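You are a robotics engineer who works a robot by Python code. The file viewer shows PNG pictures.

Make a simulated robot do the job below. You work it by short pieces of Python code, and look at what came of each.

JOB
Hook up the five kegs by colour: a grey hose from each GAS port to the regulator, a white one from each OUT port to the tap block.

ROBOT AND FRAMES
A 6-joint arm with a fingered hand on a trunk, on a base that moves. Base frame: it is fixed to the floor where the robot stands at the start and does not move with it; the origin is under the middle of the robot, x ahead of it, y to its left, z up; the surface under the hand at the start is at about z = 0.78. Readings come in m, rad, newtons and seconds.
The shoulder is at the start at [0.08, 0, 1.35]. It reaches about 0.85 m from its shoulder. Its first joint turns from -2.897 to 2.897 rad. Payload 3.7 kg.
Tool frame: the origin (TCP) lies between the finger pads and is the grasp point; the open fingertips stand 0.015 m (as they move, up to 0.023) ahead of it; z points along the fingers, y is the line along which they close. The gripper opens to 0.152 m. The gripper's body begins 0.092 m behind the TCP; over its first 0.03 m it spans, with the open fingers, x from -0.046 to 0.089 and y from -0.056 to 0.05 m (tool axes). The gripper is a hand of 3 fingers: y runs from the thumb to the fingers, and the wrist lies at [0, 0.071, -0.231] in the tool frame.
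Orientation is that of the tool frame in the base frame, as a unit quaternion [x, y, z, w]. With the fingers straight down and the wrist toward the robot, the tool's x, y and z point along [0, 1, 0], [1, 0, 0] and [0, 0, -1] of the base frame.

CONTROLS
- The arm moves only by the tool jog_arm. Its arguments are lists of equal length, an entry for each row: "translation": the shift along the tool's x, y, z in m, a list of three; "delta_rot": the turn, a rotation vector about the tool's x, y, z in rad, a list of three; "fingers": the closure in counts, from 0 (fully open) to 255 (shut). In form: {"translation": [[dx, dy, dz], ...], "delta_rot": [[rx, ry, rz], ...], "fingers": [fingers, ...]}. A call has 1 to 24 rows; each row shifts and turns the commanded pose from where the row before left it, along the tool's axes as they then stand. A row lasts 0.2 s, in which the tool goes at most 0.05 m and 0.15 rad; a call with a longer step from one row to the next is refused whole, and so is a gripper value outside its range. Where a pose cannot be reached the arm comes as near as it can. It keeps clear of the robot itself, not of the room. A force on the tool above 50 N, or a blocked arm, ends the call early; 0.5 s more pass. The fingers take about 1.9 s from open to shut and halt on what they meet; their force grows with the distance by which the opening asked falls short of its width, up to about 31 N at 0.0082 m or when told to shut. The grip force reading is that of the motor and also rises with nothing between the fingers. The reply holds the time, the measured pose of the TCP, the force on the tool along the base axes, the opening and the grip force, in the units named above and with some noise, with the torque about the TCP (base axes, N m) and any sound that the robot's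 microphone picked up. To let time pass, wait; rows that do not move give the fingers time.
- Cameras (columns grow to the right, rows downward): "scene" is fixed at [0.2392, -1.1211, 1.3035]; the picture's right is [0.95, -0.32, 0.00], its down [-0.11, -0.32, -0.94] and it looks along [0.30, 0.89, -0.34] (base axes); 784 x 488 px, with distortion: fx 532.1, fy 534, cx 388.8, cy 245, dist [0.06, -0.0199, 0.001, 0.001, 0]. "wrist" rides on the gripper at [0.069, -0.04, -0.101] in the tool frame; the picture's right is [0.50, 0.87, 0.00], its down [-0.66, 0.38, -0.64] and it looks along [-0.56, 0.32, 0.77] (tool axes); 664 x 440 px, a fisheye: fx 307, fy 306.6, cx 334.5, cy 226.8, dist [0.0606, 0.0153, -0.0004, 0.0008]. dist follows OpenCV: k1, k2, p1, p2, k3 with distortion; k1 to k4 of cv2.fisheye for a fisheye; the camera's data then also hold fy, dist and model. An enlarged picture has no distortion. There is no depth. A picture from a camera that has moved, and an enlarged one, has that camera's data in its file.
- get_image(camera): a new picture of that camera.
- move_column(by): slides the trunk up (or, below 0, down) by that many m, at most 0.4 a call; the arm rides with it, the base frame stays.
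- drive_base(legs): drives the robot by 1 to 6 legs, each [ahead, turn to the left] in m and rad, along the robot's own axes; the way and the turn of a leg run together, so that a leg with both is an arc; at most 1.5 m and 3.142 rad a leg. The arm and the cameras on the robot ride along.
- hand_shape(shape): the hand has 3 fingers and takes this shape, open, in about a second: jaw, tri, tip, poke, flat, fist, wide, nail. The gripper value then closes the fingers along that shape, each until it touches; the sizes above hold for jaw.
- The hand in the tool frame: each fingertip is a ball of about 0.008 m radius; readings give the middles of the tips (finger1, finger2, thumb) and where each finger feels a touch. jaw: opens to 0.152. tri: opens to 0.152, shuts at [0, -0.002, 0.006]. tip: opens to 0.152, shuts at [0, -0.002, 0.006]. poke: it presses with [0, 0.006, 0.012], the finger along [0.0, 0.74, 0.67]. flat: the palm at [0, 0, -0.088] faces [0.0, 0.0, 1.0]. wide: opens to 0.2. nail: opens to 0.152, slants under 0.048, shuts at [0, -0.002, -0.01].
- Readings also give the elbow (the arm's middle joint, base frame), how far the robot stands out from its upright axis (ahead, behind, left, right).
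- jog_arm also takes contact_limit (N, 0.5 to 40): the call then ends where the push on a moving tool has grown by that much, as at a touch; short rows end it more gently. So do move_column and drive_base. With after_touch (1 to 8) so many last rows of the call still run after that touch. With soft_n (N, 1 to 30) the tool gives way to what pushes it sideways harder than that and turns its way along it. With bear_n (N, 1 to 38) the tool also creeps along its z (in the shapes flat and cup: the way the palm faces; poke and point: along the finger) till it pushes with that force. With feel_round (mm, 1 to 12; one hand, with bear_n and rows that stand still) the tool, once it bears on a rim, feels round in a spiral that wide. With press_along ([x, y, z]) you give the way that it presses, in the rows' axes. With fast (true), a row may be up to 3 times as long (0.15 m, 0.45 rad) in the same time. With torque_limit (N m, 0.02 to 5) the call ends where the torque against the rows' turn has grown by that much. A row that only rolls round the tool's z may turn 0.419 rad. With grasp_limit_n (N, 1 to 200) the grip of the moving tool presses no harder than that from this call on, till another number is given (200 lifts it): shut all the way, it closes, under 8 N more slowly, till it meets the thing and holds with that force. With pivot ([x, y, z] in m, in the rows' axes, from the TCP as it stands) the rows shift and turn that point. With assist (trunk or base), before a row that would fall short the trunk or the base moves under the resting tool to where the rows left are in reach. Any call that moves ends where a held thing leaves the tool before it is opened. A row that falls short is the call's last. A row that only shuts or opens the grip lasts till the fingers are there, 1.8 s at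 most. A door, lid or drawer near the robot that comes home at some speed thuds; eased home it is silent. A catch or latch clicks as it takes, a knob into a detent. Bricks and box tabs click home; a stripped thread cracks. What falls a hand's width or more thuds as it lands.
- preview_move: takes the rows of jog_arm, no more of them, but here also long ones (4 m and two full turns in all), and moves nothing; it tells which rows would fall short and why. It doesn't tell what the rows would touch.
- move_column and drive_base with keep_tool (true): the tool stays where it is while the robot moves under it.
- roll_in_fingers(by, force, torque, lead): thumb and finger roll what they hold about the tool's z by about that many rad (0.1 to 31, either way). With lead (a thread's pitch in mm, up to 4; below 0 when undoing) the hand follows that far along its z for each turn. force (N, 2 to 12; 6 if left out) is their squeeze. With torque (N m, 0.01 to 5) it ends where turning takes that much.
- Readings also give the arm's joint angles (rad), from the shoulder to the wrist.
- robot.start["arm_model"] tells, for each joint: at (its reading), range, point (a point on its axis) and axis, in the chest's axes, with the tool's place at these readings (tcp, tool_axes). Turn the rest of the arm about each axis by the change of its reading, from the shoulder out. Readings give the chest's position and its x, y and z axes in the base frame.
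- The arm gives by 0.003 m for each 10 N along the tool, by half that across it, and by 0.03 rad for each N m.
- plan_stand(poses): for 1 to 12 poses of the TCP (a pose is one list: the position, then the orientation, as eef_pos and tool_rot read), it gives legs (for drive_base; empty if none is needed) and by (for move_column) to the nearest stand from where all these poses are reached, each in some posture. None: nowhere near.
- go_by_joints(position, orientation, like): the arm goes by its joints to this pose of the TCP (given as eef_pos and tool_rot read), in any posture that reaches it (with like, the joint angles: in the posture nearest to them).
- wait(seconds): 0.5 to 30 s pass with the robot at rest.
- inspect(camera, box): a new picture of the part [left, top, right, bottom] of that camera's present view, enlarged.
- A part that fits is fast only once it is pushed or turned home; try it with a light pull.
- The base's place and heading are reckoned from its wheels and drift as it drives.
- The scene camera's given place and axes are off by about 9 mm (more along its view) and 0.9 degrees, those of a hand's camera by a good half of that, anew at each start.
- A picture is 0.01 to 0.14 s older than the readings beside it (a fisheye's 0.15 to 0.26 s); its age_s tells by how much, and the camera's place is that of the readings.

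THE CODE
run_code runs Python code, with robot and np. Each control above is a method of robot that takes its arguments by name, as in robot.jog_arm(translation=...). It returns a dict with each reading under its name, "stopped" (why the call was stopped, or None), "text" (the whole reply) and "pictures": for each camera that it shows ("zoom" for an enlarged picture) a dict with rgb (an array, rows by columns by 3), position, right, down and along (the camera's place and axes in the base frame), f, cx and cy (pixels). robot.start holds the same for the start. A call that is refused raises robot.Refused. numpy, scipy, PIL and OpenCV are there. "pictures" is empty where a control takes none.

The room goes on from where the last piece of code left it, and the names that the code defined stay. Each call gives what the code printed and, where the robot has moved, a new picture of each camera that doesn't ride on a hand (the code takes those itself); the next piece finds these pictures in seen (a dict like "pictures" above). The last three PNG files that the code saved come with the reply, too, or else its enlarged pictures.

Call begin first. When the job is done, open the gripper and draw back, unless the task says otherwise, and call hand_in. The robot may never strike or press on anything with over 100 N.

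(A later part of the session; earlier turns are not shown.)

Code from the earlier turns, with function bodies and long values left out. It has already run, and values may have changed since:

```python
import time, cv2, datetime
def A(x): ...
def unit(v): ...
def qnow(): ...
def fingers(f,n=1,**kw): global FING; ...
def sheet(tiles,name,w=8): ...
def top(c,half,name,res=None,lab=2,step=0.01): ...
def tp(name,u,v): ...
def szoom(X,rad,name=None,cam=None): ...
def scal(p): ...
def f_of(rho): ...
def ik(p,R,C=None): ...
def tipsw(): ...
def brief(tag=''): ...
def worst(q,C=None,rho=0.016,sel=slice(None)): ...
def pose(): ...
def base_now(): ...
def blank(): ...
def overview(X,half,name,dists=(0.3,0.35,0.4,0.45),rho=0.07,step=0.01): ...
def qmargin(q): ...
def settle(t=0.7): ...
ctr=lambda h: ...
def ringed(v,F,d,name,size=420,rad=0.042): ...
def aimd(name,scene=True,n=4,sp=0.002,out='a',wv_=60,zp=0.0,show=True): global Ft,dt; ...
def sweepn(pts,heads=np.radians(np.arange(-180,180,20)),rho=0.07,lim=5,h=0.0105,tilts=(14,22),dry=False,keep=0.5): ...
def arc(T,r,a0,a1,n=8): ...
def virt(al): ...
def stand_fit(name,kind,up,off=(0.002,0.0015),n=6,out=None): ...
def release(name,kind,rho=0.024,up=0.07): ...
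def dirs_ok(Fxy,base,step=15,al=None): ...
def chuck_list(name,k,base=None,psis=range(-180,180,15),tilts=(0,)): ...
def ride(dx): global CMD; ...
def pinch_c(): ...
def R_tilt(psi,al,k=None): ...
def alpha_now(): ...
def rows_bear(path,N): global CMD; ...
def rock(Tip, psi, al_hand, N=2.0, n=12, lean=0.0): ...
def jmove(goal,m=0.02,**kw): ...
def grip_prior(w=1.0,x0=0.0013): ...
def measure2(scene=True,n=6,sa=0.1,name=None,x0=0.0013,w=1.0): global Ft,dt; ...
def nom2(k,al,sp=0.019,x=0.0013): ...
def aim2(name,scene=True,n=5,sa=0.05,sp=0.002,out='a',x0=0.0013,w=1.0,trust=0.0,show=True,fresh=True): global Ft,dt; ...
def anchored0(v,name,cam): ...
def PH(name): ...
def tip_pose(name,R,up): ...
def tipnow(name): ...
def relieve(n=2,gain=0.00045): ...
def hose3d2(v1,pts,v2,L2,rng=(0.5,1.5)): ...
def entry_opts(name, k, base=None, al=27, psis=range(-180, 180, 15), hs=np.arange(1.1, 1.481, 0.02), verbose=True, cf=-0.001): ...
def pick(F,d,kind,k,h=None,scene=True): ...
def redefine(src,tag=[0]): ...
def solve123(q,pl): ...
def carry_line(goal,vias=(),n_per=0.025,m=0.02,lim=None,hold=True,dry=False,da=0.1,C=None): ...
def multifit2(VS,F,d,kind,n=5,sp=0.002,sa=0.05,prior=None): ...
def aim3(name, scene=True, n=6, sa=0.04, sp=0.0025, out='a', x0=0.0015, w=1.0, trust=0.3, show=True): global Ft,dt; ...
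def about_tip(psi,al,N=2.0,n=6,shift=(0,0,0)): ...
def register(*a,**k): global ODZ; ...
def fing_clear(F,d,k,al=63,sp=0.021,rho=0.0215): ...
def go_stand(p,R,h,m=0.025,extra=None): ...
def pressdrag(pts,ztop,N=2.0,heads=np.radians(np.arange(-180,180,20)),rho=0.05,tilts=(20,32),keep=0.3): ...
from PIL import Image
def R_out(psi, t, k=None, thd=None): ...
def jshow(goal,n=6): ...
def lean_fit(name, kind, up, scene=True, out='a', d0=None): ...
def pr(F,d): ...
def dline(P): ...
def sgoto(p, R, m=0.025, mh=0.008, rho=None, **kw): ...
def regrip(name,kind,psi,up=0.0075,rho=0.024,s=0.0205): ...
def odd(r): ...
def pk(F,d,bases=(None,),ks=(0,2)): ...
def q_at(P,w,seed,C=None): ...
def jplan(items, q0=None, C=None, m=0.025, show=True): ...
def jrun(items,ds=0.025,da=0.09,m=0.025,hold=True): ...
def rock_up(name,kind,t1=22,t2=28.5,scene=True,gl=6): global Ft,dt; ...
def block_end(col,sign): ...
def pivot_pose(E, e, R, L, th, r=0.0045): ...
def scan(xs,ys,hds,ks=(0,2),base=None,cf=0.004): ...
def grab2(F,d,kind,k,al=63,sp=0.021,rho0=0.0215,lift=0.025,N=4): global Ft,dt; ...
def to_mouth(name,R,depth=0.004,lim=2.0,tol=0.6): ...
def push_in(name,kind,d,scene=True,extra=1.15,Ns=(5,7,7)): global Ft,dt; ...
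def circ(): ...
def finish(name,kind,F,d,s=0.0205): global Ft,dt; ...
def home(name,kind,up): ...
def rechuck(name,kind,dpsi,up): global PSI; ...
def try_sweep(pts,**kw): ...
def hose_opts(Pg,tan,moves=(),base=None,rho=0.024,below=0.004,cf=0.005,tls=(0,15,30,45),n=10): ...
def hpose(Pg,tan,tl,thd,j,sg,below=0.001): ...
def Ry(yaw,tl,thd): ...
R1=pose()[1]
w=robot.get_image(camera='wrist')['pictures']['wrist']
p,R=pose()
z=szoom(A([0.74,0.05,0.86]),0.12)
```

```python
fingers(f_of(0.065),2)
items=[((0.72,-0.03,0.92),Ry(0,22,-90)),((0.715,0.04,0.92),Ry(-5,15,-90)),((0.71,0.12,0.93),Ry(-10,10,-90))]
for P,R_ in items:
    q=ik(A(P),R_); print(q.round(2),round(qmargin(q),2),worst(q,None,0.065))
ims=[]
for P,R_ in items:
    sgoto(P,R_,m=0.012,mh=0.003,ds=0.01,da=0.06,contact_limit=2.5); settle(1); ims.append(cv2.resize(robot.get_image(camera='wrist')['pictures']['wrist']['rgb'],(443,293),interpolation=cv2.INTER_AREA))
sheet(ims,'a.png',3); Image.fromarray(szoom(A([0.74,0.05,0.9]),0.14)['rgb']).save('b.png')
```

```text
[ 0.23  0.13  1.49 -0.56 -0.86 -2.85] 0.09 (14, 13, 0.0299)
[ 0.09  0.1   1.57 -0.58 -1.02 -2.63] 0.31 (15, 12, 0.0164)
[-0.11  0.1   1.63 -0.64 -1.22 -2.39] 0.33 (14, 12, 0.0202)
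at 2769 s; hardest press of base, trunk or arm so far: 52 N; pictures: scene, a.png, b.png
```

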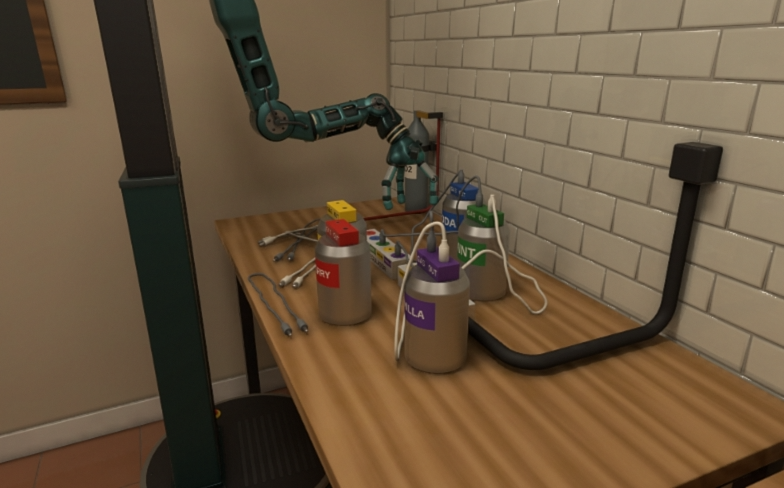

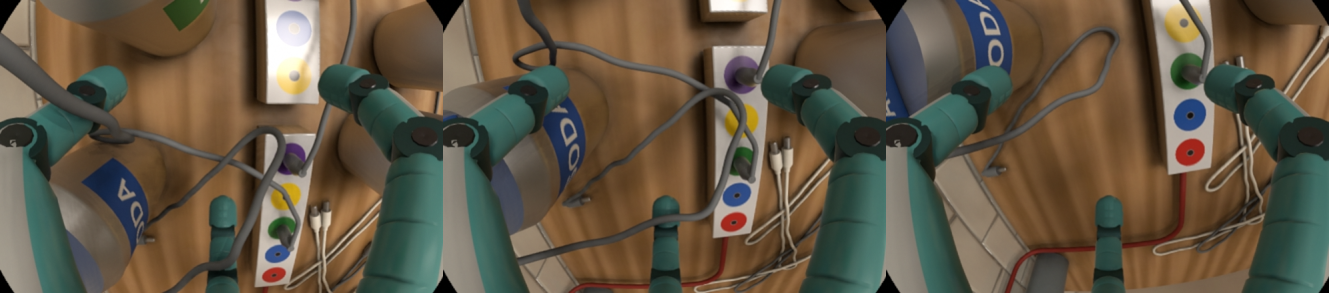

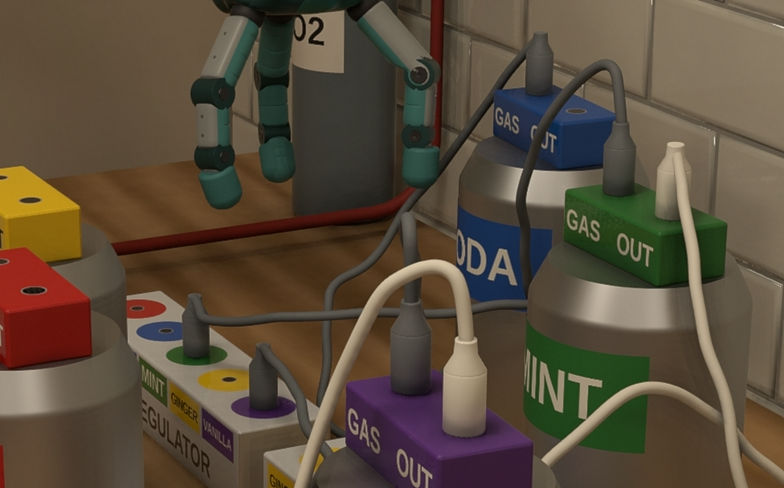

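```python
import inspect, types
fs=[k for k,v in globals().items() if isinstance(v,types.FunctionType)]
print(len(fs))
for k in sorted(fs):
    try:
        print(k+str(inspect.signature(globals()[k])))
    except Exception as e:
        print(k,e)
print(pose())
blank()
```

```text
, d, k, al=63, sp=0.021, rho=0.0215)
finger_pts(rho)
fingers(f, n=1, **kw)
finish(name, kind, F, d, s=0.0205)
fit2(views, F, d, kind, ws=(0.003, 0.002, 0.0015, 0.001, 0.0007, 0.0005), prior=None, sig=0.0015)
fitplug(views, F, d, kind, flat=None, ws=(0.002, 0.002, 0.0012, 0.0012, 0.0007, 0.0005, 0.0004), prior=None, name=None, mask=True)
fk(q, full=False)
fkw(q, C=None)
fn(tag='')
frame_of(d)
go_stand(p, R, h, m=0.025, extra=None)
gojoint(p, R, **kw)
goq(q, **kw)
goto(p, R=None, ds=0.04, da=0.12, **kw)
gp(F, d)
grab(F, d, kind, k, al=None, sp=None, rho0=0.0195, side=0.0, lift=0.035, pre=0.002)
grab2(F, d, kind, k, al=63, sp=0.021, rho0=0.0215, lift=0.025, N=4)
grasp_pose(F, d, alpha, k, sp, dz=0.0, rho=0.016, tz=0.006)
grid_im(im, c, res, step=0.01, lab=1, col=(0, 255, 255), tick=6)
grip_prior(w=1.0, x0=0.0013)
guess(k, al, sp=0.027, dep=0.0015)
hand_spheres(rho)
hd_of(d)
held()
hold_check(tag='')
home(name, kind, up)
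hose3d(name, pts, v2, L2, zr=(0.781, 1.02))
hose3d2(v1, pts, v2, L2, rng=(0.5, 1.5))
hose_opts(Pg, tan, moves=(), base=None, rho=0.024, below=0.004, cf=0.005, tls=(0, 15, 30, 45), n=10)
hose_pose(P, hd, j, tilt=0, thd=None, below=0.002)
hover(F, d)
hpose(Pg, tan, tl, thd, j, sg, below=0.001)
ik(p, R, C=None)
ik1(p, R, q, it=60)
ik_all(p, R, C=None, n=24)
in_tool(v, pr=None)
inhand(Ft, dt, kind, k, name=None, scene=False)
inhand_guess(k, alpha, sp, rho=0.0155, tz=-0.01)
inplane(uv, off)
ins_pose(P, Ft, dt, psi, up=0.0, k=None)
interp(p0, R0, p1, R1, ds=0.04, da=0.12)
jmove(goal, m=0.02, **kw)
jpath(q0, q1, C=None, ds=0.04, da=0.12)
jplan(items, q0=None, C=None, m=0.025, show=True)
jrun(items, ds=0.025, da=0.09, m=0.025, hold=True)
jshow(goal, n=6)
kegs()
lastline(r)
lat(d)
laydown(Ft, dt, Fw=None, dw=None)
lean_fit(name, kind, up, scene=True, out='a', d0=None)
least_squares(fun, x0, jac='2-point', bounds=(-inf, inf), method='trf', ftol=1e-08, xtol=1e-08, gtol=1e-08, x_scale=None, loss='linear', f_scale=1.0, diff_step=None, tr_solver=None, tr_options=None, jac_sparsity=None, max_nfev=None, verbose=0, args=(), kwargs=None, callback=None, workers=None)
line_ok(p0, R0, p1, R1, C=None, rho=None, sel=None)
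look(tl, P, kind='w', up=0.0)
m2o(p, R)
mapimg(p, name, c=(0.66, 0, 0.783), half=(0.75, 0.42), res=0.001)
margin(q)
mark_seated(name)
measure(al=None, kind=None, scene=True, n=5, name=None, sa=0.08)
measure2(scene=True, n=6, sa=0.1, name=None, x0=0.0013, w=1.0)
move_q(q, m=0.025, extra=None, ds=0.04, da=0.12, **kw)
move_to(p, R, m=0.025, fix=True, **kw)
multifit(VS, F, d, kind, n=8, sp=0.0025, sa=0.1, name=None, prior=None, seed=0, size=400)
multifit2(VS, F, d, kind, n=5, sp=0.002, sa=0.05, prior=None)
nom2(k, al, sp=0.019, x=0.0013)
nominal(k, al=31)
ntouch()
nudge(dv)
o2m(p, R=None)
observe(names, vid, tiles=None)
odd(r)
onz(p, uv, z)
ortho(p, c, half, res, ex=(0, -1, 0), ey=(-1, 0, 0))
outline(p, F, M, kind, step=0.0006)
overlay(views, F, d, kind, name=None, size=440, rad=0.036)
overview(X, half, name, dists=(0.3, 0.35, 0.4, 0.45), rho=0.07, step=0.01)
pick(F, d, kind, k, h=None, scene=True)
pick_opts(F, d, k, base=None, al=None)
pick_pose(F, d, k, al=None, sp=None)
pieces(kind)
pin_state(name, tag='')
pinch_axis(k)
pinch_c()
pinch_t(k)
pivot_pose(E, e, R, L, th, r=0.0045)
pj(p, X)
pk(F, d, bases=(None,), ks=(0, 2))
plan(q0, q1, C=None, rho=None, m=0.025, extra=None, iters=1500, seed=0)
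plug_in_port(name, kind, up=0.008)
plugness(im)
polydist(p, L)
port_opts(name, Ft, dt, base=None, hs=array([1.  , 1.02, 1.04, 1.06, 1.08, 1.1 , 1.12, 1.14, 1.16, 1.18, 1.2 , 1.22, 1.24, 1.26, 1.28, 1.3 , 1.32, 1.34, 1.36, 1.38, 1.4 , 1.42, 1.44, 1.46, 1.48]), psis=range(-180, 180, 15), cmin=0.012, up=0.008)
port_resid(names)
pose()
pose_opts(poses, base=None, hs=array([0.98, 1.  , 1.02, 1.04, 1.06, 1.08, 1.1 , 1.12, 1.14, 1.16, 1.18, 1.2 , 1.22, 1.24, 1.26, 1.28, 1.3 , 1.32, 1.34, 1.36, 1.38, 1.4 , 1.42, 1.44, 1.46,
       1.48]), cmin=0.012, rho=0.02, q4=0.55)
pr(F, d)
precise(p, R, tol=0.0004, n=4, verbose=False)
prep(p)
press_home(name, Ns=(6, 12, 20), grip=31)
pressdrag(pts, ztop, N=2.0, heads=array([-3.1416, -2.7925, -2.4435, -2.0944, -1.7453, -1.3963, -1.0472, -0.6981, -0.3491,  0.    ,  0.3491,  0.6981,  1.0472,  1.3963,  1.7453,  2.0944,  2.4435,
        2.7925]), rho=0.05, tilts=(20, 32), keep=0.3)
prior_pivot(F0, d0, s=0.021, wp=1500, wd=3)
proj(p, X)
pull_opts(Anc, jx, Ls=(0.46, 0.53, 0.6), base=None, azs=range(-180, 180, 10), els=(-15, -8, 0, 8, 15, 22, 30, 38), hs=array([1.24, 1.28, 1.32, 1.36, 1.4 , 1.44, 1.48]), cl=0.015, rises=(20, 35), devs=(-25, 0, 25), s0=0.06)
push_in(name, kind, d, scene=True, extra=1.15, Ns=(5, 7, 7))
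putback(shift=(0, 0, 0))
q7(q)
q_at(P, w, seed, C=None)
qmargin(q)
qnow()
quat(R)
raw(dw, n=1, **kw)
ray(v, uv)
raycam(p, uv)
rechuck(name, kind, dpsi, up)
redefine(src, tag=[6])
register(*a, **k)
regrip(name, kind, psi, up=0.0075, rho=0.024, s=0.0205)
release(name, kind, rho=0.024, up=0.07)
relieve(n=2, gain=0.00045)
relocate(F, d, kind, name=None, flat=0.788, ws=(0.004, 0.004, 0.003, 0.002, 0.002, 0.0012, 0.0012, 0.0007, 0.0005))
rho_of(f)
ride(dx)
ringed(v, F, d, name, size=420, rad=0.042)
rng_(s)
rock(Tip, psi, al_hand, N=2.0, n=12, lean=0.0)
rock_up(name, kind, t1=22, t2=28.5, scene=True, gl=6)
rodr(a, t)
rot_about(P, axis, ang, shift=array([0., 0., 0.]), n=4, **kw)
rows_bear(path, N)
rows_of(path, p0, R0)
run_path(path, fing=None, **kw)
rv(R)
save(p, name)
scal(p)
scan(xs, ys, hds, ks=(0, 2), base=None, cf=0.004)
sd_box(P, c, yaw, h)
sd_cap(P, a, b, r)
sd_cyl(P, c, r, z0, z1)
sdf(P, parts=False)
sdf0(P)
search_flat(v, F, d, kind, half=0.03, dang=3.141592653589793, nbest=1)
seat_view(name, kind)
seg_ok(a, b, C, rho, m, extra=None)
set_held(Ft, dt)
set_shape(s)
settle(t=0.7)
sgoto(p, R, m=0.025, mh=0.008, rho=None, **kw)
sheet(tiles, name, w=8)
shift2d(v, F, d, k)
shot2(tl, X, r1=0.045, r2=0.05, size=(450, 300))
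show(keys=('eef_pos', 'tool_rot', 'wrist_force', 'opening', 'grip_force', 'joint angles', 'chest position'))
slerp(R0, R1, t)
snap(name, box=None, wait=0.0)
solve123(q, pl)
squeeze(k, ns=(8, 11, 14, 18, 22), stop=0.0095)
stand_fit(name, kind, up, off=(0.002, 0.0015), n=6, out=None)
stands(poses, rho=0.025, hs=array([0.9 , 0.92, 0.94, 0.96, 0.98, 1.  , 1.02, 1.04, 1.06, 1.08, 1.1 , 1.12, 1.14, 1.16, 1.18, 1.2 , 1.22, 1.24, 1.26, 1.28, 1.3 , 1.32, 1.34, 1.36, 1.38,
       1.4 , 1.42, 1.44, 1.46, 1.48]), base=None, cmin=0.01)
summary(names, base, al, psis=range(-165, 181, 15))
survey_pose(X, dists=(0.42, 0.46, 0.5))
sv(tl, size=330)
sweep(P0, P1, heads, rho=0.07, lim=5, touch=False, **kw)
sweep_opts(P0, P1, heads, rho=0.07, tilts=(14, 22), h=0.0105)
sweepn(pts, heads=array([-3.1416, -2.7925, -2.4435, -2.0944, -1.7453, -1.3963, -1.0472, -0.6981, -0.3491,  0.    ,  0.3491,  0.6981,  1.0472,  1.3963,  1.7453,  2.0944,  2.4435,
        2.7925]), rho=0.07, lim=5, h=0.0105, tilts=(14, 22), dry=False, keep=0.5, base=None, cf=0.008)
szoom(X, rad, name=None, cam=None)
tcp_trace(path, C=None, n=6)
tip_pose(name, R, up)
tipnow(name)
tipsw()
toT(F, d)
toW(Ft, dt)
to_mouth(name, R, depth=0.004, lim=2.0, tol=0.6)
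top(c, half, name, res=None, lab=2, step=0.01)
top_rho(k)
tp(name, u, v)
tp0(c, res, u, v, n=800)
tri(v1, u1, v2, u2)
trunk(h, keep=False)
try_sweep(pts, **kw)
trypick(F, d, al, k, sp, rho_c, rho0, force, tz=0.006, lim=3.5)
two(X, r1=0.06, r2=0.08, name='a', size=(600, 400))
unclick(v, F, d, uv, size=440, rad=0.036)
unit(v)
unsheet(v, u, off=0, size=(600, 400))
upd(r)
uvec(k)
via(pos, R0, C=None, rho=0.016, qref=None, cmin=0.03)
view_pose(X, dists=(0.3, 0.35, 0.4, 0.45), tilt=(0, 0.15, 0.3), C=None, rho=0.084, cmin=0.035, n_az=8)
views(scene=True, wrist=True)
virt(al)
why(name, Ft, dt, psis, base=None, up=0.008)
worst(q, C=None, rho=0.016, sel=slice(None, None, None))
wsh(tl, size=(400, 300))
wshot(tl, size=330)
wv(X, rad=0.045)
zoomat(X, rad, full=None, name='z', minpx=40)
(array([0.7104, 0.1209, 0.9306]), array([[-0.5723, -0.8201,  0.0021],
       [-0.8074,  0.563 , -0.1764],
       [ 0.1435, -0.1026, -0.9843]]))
at 2769 s; hardest press of base, trunk or arm so far: 52 N; pictures: a.png
```

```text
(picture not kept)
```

```python
blank()
```

```text
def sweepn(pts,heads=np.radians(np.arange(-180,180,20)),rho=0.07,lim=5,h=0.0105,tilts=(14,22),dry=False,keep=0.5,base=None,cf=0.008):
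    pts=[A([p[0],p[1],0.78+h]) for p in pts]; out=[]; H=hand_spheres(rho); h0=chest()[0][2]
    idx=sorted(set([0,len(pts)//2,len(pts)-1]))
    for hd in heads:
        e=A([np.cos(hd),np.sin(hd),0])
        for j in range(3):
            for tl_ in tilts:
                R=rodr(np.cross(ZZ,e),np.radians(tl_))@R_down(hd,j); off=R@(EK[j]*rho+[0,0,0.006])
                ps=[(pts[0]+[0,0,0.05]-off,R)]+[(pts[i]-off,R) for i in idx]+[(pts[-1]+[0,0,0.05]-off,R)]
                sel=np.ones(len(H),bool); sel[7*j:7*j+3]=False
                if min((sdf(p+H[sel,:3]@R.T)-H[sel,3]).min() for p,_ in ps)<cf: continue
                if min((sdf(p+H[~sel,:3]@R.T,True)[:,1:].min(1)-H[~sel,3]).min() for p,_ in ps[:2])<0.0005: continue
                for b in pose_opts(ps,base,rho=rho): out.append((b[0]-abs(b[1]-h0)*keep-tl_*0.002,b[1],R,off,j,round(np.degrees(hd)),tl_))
at 2769 s; hardest press of base, trunk or arm so far: 52 N; pictures: a.png
```

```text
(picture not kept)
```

```python
blank()
```

```text
at 2769 s; hardest press of base, trunk or arm so far: 52 N; pictures: a.png
```

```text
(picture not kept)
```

```python
blank()
```

```text
    if scene:
        o,r=ray(vs[0],hw); H0=o+r*(PH(name)[2]-o[2])/r[2]; va=anchored(vs[1],name,'s'); hs0=pj(va,P[None])[0]; o2,r2=ray(vs[1],hs0); X=o2+r2*((H0-o2)@r2)
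        vraw=vs[1]; vs[1]=dict(vs[1]); vs[1]['position']=vs[1]['position']+(H0-X); print('   scene pre-shift',np.round((H0-X)*1000,1))
        hs=hs0; H2,gap=tri(vs[0],hw,v2[1],hs); msg='tri gap %.1f'%(gap*1000)
        if gap<0.0025 and abs(H2[2]-P[2])<0.004: H=H2
        else: msg+=' (rejected %s)'%np.round((H2-P)*1000,1)
    ANC[name,'w']=H-P; e=F+PINL*d-H
    print('  ',info,np.round(sh*1000,1).tolist(),'fresh' if fresh else 'old',msg,'hole',np.round((H-P)*1000,1),'tip-hole',np.round(e*1000,1),'tilt %.1f'%np.degrees(np.arccos(-d[2])))
    if show:
        P0=PORT[name]; PORT[name]=H; sheet([ringed(v,F,d,name) for v in v2],out+'.png',len(v2)); PORT[name]=P0
    return e

at 2769 s; hardest press of base, trunk or arm so far: 52 N; pictures: a.png
```

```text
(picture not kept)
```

```python
p,R=pose(); sgoto(p+[0,0,0.1],R); brief('up')
overview((0.79,0.15),0.17,'a')
```

```text
up F [-0.4, -0.3, -0.2] open 0.1134 grip 0.0 rho [64.2 65.2 64.8] tz [7.  6.8 6.5] h [247.  231.3 249.5] touch []
at 2773 s; hardest press of base, trunk or arm so far: 52 N; pictures: scene, a.png
```

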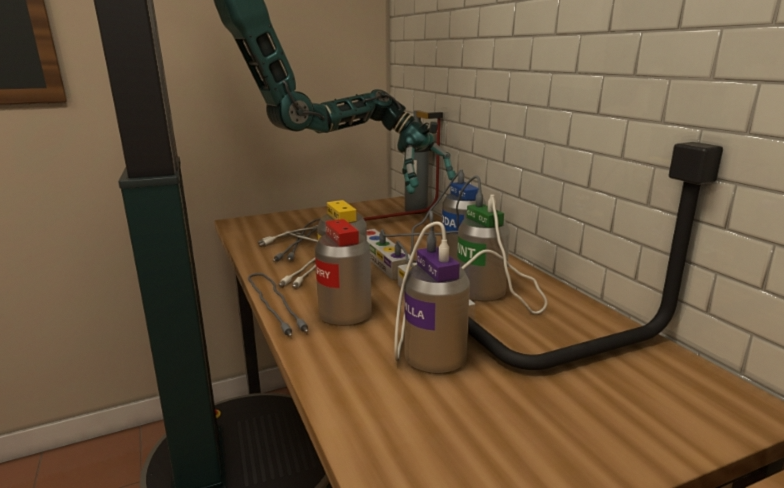

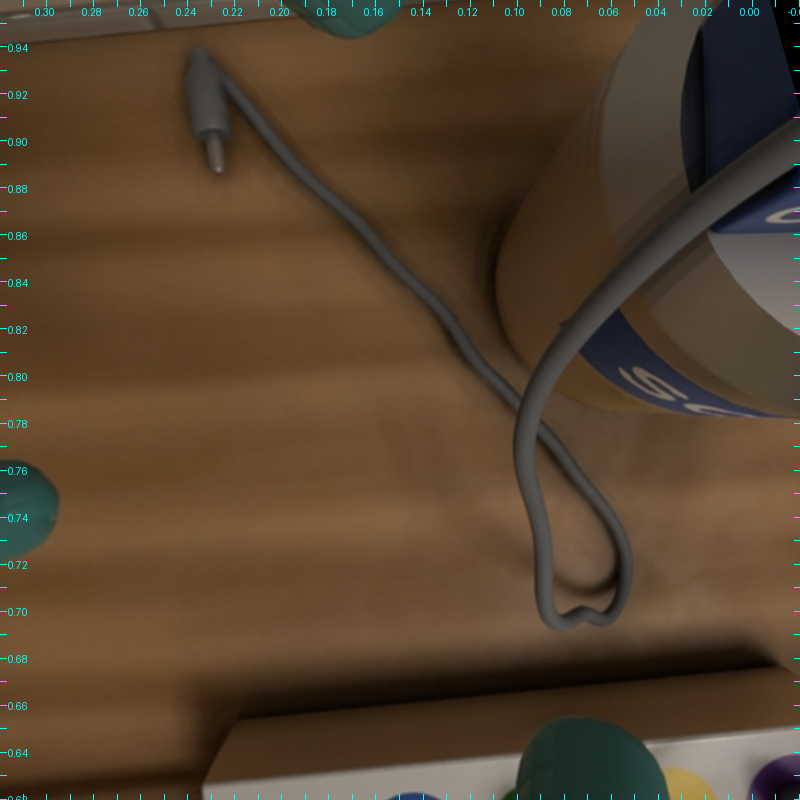

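```python
import time; t0=time.time()
scan([0.78,0.82,0.86,0.89],[0.22,0.27,0.32],[-30,0,30,60,90,120,150],ks=(0,1,2))
print(time.time()-t0); blank()
```

```text
0.78 0.22 -30/k0(37) -30/k1(37) -30/k2(37) 0/k0(47) 0/k2(47) 30/k0(39) 30/k2(39) 60/k1(34) 60/k2(34)
0.78 0.27 -30/k0(46) -30/k2(46) 0/k0(52) 0/k1(52) 0/k2(52) 30/k0(61) 30/k2(61) 60/k1(46) 60/k2(46) 90/k1(61) 120/k1(82) 150/k1(76)
0.78 0.32 0/k0(16) 0/k1(16) 0/k2(16) 30/k0(49) 30/k1(49) 30/k2(49) 60/k1(59) 60/k2(59) 90/k1(56) 120/k1(58) 150/k1(61)
0.82 0.22 -30/k0(76) -30/k2(76) 0/k0(71) 0/k1(71) 0/k2(71) 30/k1(36) 30/k2(36) 60/k1(24)
0.82 0.27 -30/k0(49) -30/k2(49) 0/k0(67) 0/k1(67) 0/k2(67) 30/k0(82) 30/k1(82) 30/k2(82) 60/k1(74) 60/k2(74) 120/k1(42)
0.82 0.32 0/k0(19) 0/k1(19) 0/k2(19) 30/k0(52) 30/k1(52) 30/k2(52) 60/k1(62) 60/k2(62) 90/k1(59) 120/k1(37)
0.86 0.22 -30/k0(60) -30/k2(60) 0/k0(54) 0/k1(54) 0/k2(54) 30/k1(26) 30/k2(26)
0.86 0.27 -30/k0(52) -30/k2(52) 0/k0(50) 0/k1(50) 0/k2(50) 30/k0(52) 30/k1(52) 30/k2(52) 60/k1(60)
0.86 0.32 -30/k2(5) 0/k0(22) 0/k1(22) 0/k2(22) 30/k0(47) 30/k1(47) 30/k2(47) 60/k1(55) 90/k1(22)
0.89 0.22 -30/k0(30) -30/k2(30) 0/k0(25) 0/k1(25) 0/k2(25) 30/k1(27) 30/k2(27)
0.89 0.27 -30/k2(25) 0/k0(20) 0/k1(20) 0/k2(20) 30/k0(22) 30/k1(22) 30/k2(22) 60/k1(30)
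0.89 0.32 -30/k2(7) 0/k0(16) 0/k2(16) 30/k0(18) 30/k1(18) 30/k2(18) 60/k1(25)
3.9892308712005615
at 2773 s; hardest press of base, trunk or arm so far: 52 N; pictures: a.png
```

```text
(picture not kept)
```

```python
Pg=tp('a',290,168); Pg[2]=0.7835; tan=unit(tp('a',270,140)-tp('a',310,190)); print(Pg,tan)
o=hose_opts(Pg,tan,moves=[A([0.78,0.19,0.80])],below=0.0,cf=-0.004,tls=(0,15,30))
blank()
```

```text
[0.8884 0.1965 0.7835] [0.7809 0.6247 0.    ]
at 2773 s; hardest press of base, trunk or arm so far: 52 N; pictures: a.png
```

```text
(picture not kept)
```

```python
try_sweep([(0.882,0.158),(0.835,0.19),(0.785,0.215)])
overview((0.79,0.22),0.17,'a')
```

```text
0.07 no sweep pose
0.055 no sweep pose
0.05 no sweep pose
Traceback (most recent call last):
  File "code415", line 1, in <module>
    try_sweep([(0.882,0.158),(0.835,0.19),(0.785,0.215)])
    ~~~~~~~~~^^^^^^^^^^^^^^^^^^^^^^^^^^^^^^^^^^^^^^^^^^^^
  File "code382", line 6, in try_sweep
    raise AssertionError('no sweep at all')
AssertionError: no sweep at all
at 2773 s; hardest press of base, trunk or arm so far: 52 N; pictures: none, as the robot has not moved
```

```python
def probe(pts,rhos=(0.07,0.055,0.05),tilts=(14,22,30,38),base=None,cf=0.005):
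    for rho in rhos:
        try:
            print(pts,rho,end=' '); sweepn(pts,rho=rho,tilts=tilts,cf=cf,dry=True,heads=np.radians(np.arange(-180,180,15)),base=base); return True
        except AssertionError as e: print(e)
    return False
for P in [(0.91,0.19),(0.90,0.18),(0.882,0.158),(0.86,0.14),(0.885,0.209),(0.77,0.06)]:
    probe([P,(P[0]-0.01,P[1]+0.01)])
print(base_now()); blank()
```

```text
[(0.91, 0.19), (0.9, 0.2)] 0.07 sweep 0.18 1.24 2 -60 14
[(0.9, 0.18), (0.89, 0.19)] 0.07 sweep 0.2 1.26 2 -60 14
[(0.882, 0.158), (0.872, 0.168)] 0.07 sweep 0.13 1.28 2 -75 14
[(0.86, 0.14), (0.85, 0.15000000000000002)] 0.07 sweep 0.12 1.3 2 -90 14
[(0.885, 0.209), (0.875, 0.219)] 0.07 sweep 0.39 1.28 2 -60 14
[(0.77, 0.06), (0.76, 0.06999999999999999)] 0.07 no sweep pose
[(0.77, 0.06), (0.76, 0.06999999999999999)] 0.055 no sweep pose
[(0.77, 0.06), (0.76, 0.06999999999999999)] 0.05 no sweep pose
[0.2386 0.1555 0.0164]
at 2773 s; hardest press of base, trunk or arm so far: 52 N; pictures: a.png
```

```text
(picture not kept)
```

```python
cands=[[(0.882,0.158),(0.84,0.2),(0.79,0.235)],[(0.895,0.172),(0.85,0.22),(0.80,0.26)],[(0.895,0.172),(0.86,0.215),(0.82,0.255)],[(0.895,0.172),(0.87,0.21),(0.84,0.25)]]
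for c in cands:
    if probe(c,tilts=(14,22,30)):
        try_sweep(c); break
overview((0.79,0.22),0.17,'a')
```

```text
[(0.882, 0.158), (0.84, 0.2), (0.79, 0.235)] 0.07 no sweep pose
[(0.882, 0.158), (0.84, 0.2), (0.79, 0.235)] 0.055 no sweep pose
[(0.882, 0.158), (0.84, 0.2), (0.79, 0.235)] 0.05 no sweep pose
[(0.895, 0.172), (0.85, 0.22), (0.8, 0.26)] 0.07 no sweep pose
[(0.895, 0.172), (0.85, 0.22), (0.8, 0.26)] 0.055 no sweep pose
[(0.895, 0.172), (0.85, 0.22), (0.8, 0.26)] 0.05 no sweep pose
[(0.895, 0.172), (0.86, 0.215), (0.82, 0.255)] 0.07 no sweep pose
[(0.895, 0.172), (0.86, 0.215), (0.82, 0.255)] 0.055 no sweep pose
[(0.895, 0.172), (0.86, 0.215), (0.82, 0.255)] 0.05 no sweep pose
[(0.895, 0.172), (0.87, 0.21), (0.84, 0.25)] 0.07 no sweep pose
[(0.895, 0.172), (0.87, 0.21), (0.84, 0.25)] 0.055 no sweep pose
[(0.895, 0.172), (0.87, 0.21), (0.84, 0.25)] 0.05 no sweep pose
at 2775 s; hardest press of base, trunk or arm so far: 52 N; pictures: scene, a.png
```

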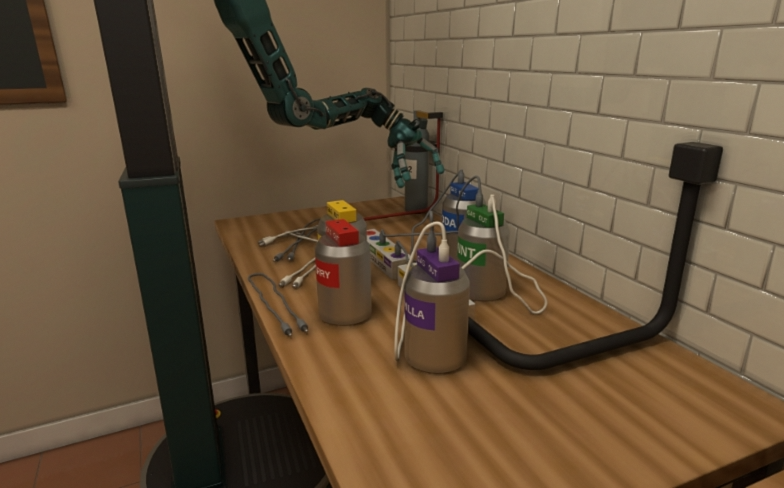

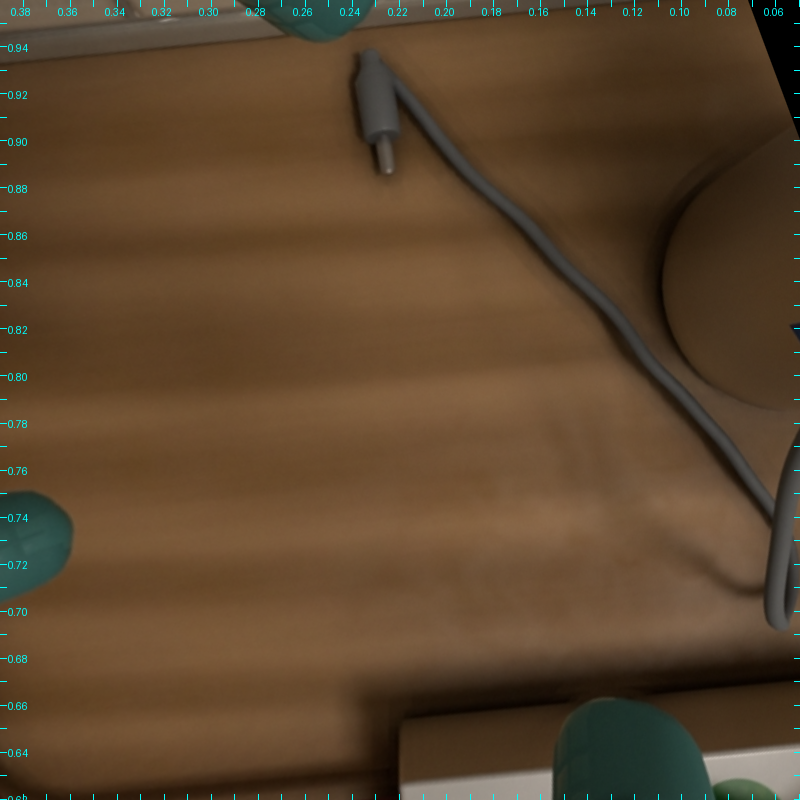

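```python
import io,contextlib
def sw_list(P,rho=0.07,tilts=(14,22,30),base=None):
    with contextlib.redirect_stdout(io.StringIO()):
        try: o=sweepn([P,(P[0]-0.003,P[1]+0.003)],rho=rho,tilts=tilts,cf=0.005,dry=True,heads=np.radians(np.arange(-180,180,15)),base=base)
        except AssertionError: return {}
    D={}
    for sc,hh,R,off,j,hd,tl in o: D.setdefault((j,hd,tl),[]).append(hh)
    return {k:(round(min(v),2),round(max(v),2)) for k,v in sorted(D.items())}
for P in [(0.895,0.172),(0.87,0.21),(0.84,0.25),(0.80,0.26)]: print(P,sw_list(P))
blank()
```

```text
(0.895, 0.172) {}
(0.87, 0.21) {(1, 75, 30): (1.08, 1.28), (1, 90, 30): (1.12, 1.32), (2, -75, 14): (1.24, 1.3), (2, -75, 22): (1.24, 1.3), (2, -75, 30): (1.24, 1.3), (2, -60, 14): (1.22, 1.34), (2, -60, 22): (1.22, 1.32), (2, -60, 30): (1.22, 1.3), (2, -45, 14): (1.2, 1.36), (2, -45, 22): (1.22, 1.34), (2, -30, 14): (1.18, 1.4), (2, -15, 30): (1.2, 1.3)}
(0.84, 0.25) {(0, -105, 22): (1.4, 1.42), (0, -105, 30): (1.36, 1.42), (0, -90, 14): (1.26, 1.4), (0, -90, 22): (1.26, 1.4), (0, -90, 30): (1.26, 1.4), (0, -75, 14): (1.14, 1.4), (0, -60, 14): (1.14, 1.38), (0, -60, 22): (1.14, 1.36), (0, -45, 14): (1.18, 1.36), (0, -45, 22): (1.16, 1.32), (0, -30, 14): (1.26, 1.34), (0, -30, 22): (1.26, 1.28), (1, 45, 14): (1.3, 1.32), (1, 60, 14): (1.2, 1.36), (1, 60, 22): (1.2, 1.3), (1, 60, 30): (1.2, 1.24), (1, 75, 22): (1.12, 1.34), (1, 75, 30): (1.06, 1.3), (1, 90, 22): (1.12, 1.36), (1, 90, 30): (1.12, 1.34), (1, 105, 22): (1.2, 1.4), (1, 105, 30): (1.2, 1.38), (1, 120, 30): (1.32, 1.4), (2, -105, 22): (1.3, 1.3), (2, -105, 30): (1.3, 1.34), (2, -90, 14): (1.28, 1.28), (2, -90, 22): (1.3, 1.32), (2, -90, 30): (1.3, 1.34), (2, -75, 14): (1.28, 1.34), (2, -75, 22): (1.28, 1.34), (2, -75, 30): (1.28, 1.34), (2, -60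, 14): (1.26, 1.36), (2, -60, 22): (1.26, 1.36), (2, -60, 30): (1.26, 1.34), (2, -45, 14): (1.24, 1.4), (2, -45, 22): (1.24, 1.38), (2, -45, 30): (1.26, 1.34), (2, -30, 14): (1.22, 1.42), (2, -30, 22): (1.24, 1.38), (2, -30, 30): (1.24, 1.34), (2, -15, 14): (1.2, 1.44), (2, -15, 22): (1.22, 1.4), (2, -15, 30): (1.24, 1.34), (2, 0, 14): (1.42, 1.44), (2, 30, 14): (1.2, 1.44), (2, 30, 22): (1.22, 1.4), (2, 30, 30): (1.24, 1.34), (2, 45, 14): (1.22, 1.42), (2, 45, 22): (1.24, 1.4), (2, 45, 30): (1.24, 1.34), (2, 60, 14): (1.22, 1.4), (2, 60, 22): (1.24, 1.38), (2, 75, 14): (1.24, 1.38), (2, 75, 22): (1.26, 1.36), (2, 90, 14): (1.26, 1.34), (2, 90, 22): (1.28, 1.34), (2, 105, 14): (1.28, 1.3), (2, 105, 22): (1.28, 1.32), (2, 105, 30): (1.28, 1.34), (2, 120, 30): (1.3, 1.34)}
(0.8, 0.26) {(0, -180, 14): (1.12, 1.38), (0, -180, 22): (1.12, 1.4), (0, -180, 30): (1.12, 1.42), (0, -165, 14): (1.12, 1.4), (0, -165, 22): (1.12, 1.42), (0, -165, 30): (1.14, 1.44), (0, -150, 14): (1.14, 1.42), (0, -150, 22): (1.14, 1.44), (0, -150, 30): (1.16, 1.46), (0, -135, 14): (1.14, 1.42), (0, -135, 22): (1.14, 1.46), (0, -135, 30): (1.16, 1.44), (0, -120, 14): (1.14, 1.44), (0, -120, 22): (1.14, 1.42), (0, -120, 30): (1.16, 1.32), (0, -105, 22): (1.44, 1.46), (0, -105, 30): (1.4, 1.46), (0, -90, 14): (1.32, 1.44), (0, -90, 22): (1.3, 1.44), (0, -90, 30): (1.28, 1.44), (0, -75, 14): (1.16, 1.44), (0, -75, 22): (1.18, 1.42), (0, -75, 30): (1.2, 1.4), (0, -60, 14): (1.14, 1.42), (0, -60, 22): (1.14, 1.4), (0, -60, 30): (1.14, 1.38), (0, -45, 14): (1.2, 1.42), (0, -45, 22): (1.2, 1.38), (0, -45, 30): (1.18, 1.34), (0, -30, 14): (1.28, 1.4), (0, -30, 22): (1.3, 1.34), (0, -30, 30): (1.3, 1.3), (0, -15, 14): (1.36, 1.36), (0, 135, 22): (1.32, 1.32), (0, 135, 30): (1.32, 1.32), (0, 150, 14): (1.24, 1.32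), (0, 150, 22): (1.24, 1.34), (0, 150, 30): (1.22, 1.36), (0, 165, 14): (1.16, 1.34), (0, 165, 22): (1.14, 1.38), (0, 165, 30): (1.1, 1.4), (1, -180, 22): (1.14, 1.44), (1, -180, 30): (1.16, 1.46), (1, -165, 22): (1.14, 1.42), (1, -165, 30): (1.14, 1.44), (1, -150, 14): (1.14, 1.36), (1, -150, 22): (1.14, 1.4), (1, -150, 30): (1.14, 1.42), (1, -135, 14): (1.2, 1.34), (1, -135, 22): (1.16, 1.36), (1, -135, 30): (1.14, 1.38), (1, -120, 14): (1.28, 1.32), (1, -120, 22): (1.26, 1.34), (1, -120, 30): (1.26, 1.36), (1, 45, 14): (1.34, 1.38), (1, 60, 14): (1.26, 1.4), (1, 60, 22): (1.26, 1.36), (1, 60, 30): (1.28, 1.3), (1, 75, 14): (1.18, 1.42), (1, 75, 22): (1.16, 1.38), (1, 75, 30): (1.14, 1.36), (1, 90, 14): (1.14, 1.42), (1, 90, 22): (1.12, 1.42), (1, 90, 30): (1.14, 1.38), (1, 105, 14): (1.2, 1.44), (1, 105, 22): (1.22, 1.44), (1, 105, 30): (1.22, 1.42), (1, 120, 14): (1.38, 1.44), (1, 120, 22): (1.34, 1.44), (1, 120, 30): (1.32, 1.44), (1, 135, 30): (1.44, 1.46), (1, 150, 14): (1.14, 1.44), (1, 150, 22): (1.14, 1.44), (1, 150, 30): (1.16, 1.42), (1, 165, 22): (1.14, 1.44), (1, 165, 30): (1.16, 1.46), (2, -180, 30): (1.38, 1.4), (2, -165, 30): (1.38, 1.4), (2, -150, 30): (1.38, 1.4), (2, -135, 30): (1.36, 1.4), (2, -120, 22): (1.36, 1.36), (2, -120, 30): (1.36, 1.4), (2, -105, 22): (1.34, 1.36), (2, -105, 30): (1.34, 1.4), (2, -90, 14): (1.34, 1.36), (2, -90, 22): (1.34, 1.38), (2, -90, 30): (1.34, 1.4), (2, -75, 14): (1.32, 1.38), (2, -75, 22): (1.32, 1.4), (2, -75, 30): (1.32, 1.4), (2, -60, 14): (1.3, 1.42), (2, -60, 22): (1.3, 1.42), (2, -60, 30): (1.3, 1.4), (2, -45, 14): (1.28, 1.44), (2, -45, 22): (1.28, 1.42), (2, -45, 30): (1.3, 1.4), (2, -30, 14): (1.26, 1.46), (2, -30, 22): (1.28, 1.44), (2, -30, 30): (1.28, 1.4), (2, -15, 14): (1.24, 1.48), (2, -15, 22): (1.26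, 1.44), (2, -15, 30): (1.28, 1.4), (2, 0, 14): (1.34, 1.48), (2, 0, 22): (1.38, 1.44), (2, 30, 14): (1.24, 1.48), (2, 30, 22): (1.26, 1.44), (2, 30, 30): (1.28, 1.4), (2, 45, 14): (1.24, 1.46), (2, 45, 22): (1.26, 1.44), (2, 45, 30): (1.28, 1.4), (2, 60, 14): (1.26, 1.46), (2, 60, 22): (1.28, 1.44), (2, 60, 30): (1.28, 1.4), (2, 75, 14): (1.28, 1.44), (2, 75, 22): (1.3, 1.42), (2, 75, 30): (1.3, 1.4), (2, 90, 14): (1.3, 1.4), (2, 90, 22): (1.3, 1.4), (2, 90, 30): (1.32, 1.4), (2, 105, 14): (1.32, 1.38), (2, 105, 22): (1.32, 1.4), (2, 105, 30): (1.32, 1.4), (2, 120, 14): (1.34, 1.34), (2, 120, 22): (1.34, 1.38), (2, 120, 30): (1.34, 1.4), (2, 135, 22): (1.36, 1.36), (2, 135, 30): (1.36, 1.4), (2, 150, 30): (1.36, 1.4), (2, 165, 30): (1.36, 1.4)}
at 2775 s; hardest press of base, trunk or arm so far: 52 N; pictures: a.png
```

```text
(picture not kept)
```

```python
HD=np.radians(np.arange(-90,-40,5))
sweepn([(0.899,0.18),(0.872,0.213),(0.845,0.24)],heads=HD,tilts=(14,18,22),cf=0.005)
overview((0.81,0.22),0.15,'a')
```

```text
sweep 0.11 1.28 2 -60 14
in F [0.1, -1.3, -0.5] open 0.1206 grip 0.1 rho [70.3 69.8 69.8] tz [6.1 6.1 6.1] h [35.4 35.5 10.2] touch []
swept F [-0.4, -0.1, -0.1] open 0.1206 grip 0.0 rho [70.3 69.8 69.8] tz [6.1 6.1 6.1] h [34.7 34.8  9.8] touch []
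at 2801 s; hardest press of base, trunk or arm so far: 52 N; pictures: scene, a.png
```

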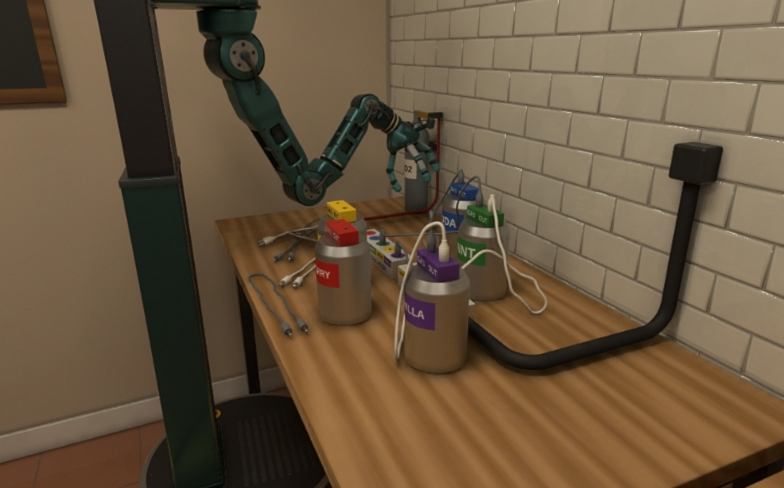

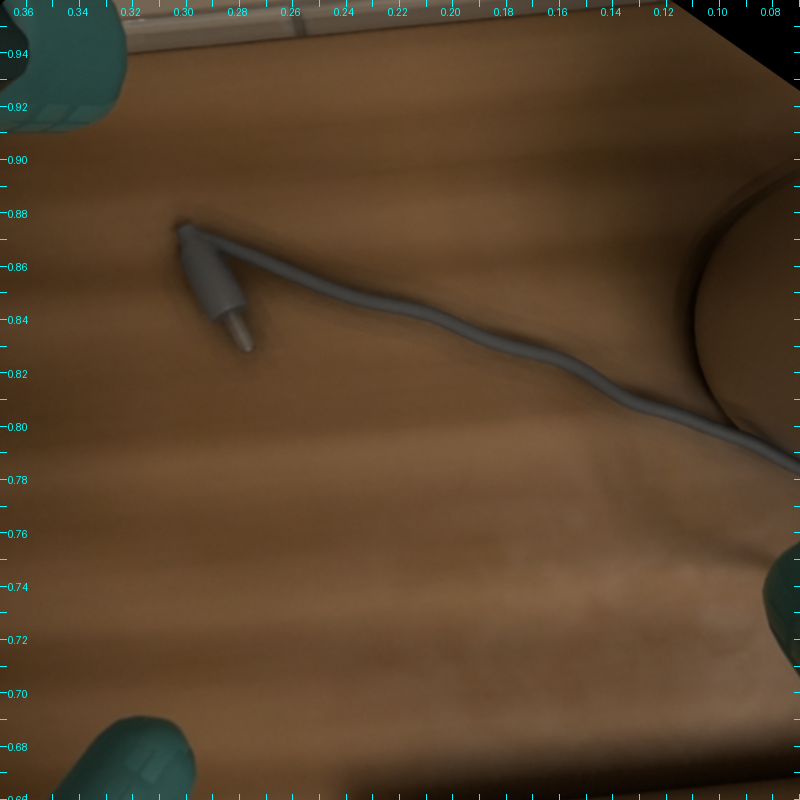

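```python
def arc(T,a0,a1,r0=0.043,r1=0.036,step=15):
    n=max(2,int(abs(a1-a0)/step)+1); return [(T[0]+r*np.cos(np.radians(a)),T[1]+r*np.sin(np.radians(a))) for a,r in zip(np.linspace(a0,a1,n),np.linspace(r0,r1,n))]
def fine_sweep(pts,rhos=(0.07,0.055,0.05),tilts=(14,22,30),cf=0.005,**kw):
    for st in (15,5):
      for rho in rhos:
        hd=np.radians(np.arange(-180,180,st))
        try:
            with contextlib.redirect_stdout(io.StringIO()): o=sweepn(pts,rho=rho,tilts=tilts,cf=cf,dry=True,heads=hd,**kw)
        except AssertionError as e: continue
        return sweepn(pts,rho=rho,tilts=(o[0][6],),cf=cf,heads=np.radians([o[0][5]]),**kw)
    raise AssertionError('no sweep at all')
T=tp('a',186,232); print(T)
fine_sweep(arc(T,228,105,0.046,0.036))
overview((0.83,0.27),0.12,'a')
```

```text
[0.8728 0.3001 0.788 ]
sweep 0.48 1.3 2 -15 22
in F [-0.3, -0.4, 1.2] open 0.1206 grip 0.1 rho [70.3 69.8 69.8] tz [6.1 6.1 6.1] h [50.2 50.2 11.2] touch []
swept F [0.0, -0.1, 1.2] open 0.1206 grip 0.0 rho [70.3 69.8 69.8] tz [6.1 6.1 6.1] h [48.2 47.9  9.2] touch []
at 2827 s; hardest press of base, trunk or arm so far: 52 N; pictures: scene, a.png
```

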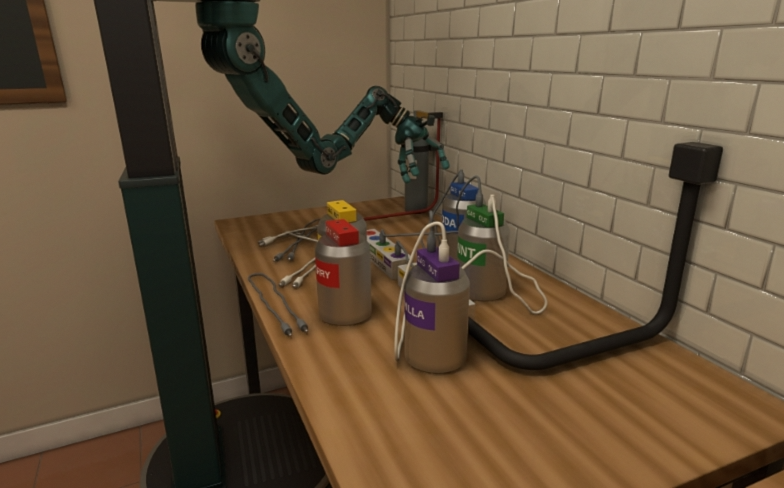

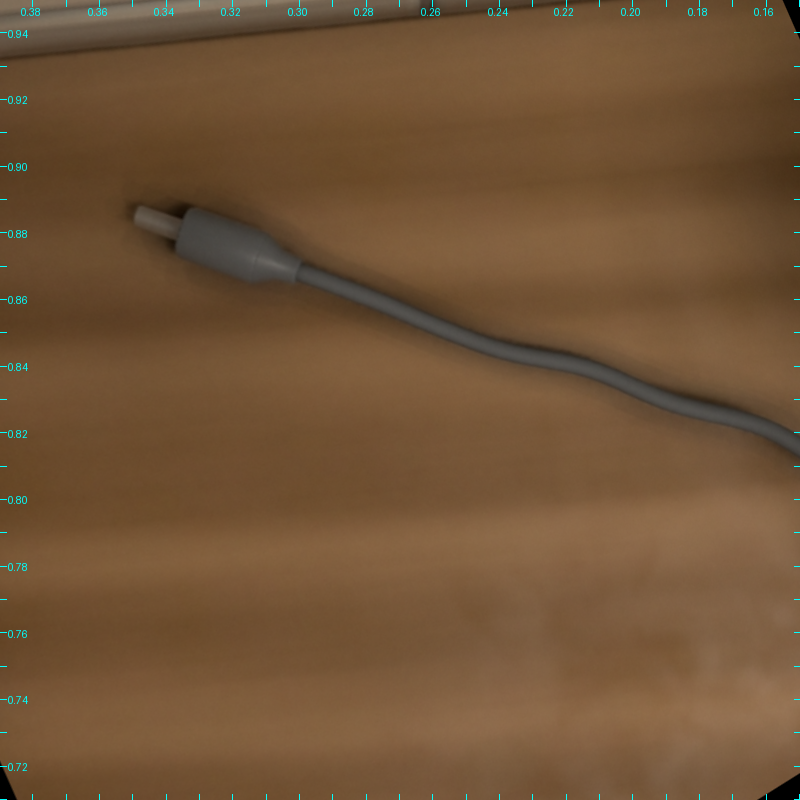

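```python
fine_sweep([(0.882,0.278),(0.85,0.285),(0.815,0.29)])
overview((0.81,0.28),0.12,'a')
```

```text
sweep 0.56 1.3 2 -15 14
in F [0.2, 0.3, 0.3] open 0.1206 grip 0.0 rho [70.3 69.8 69.8] tz [6.1 6.1 6.1] h [37.1 37.1 11.7] touch []
swept F [0.6, 0.3, -0.6] open 0.1206 grip 0.1 rho [70.3 69.8 69.8] tz [6.1 6.1 6.1] h [35.5 35.8 10.4] touch []
at 2839 s; hardest press of base, trunk or arm so far: 52 N; pictures: scene, a.png
```

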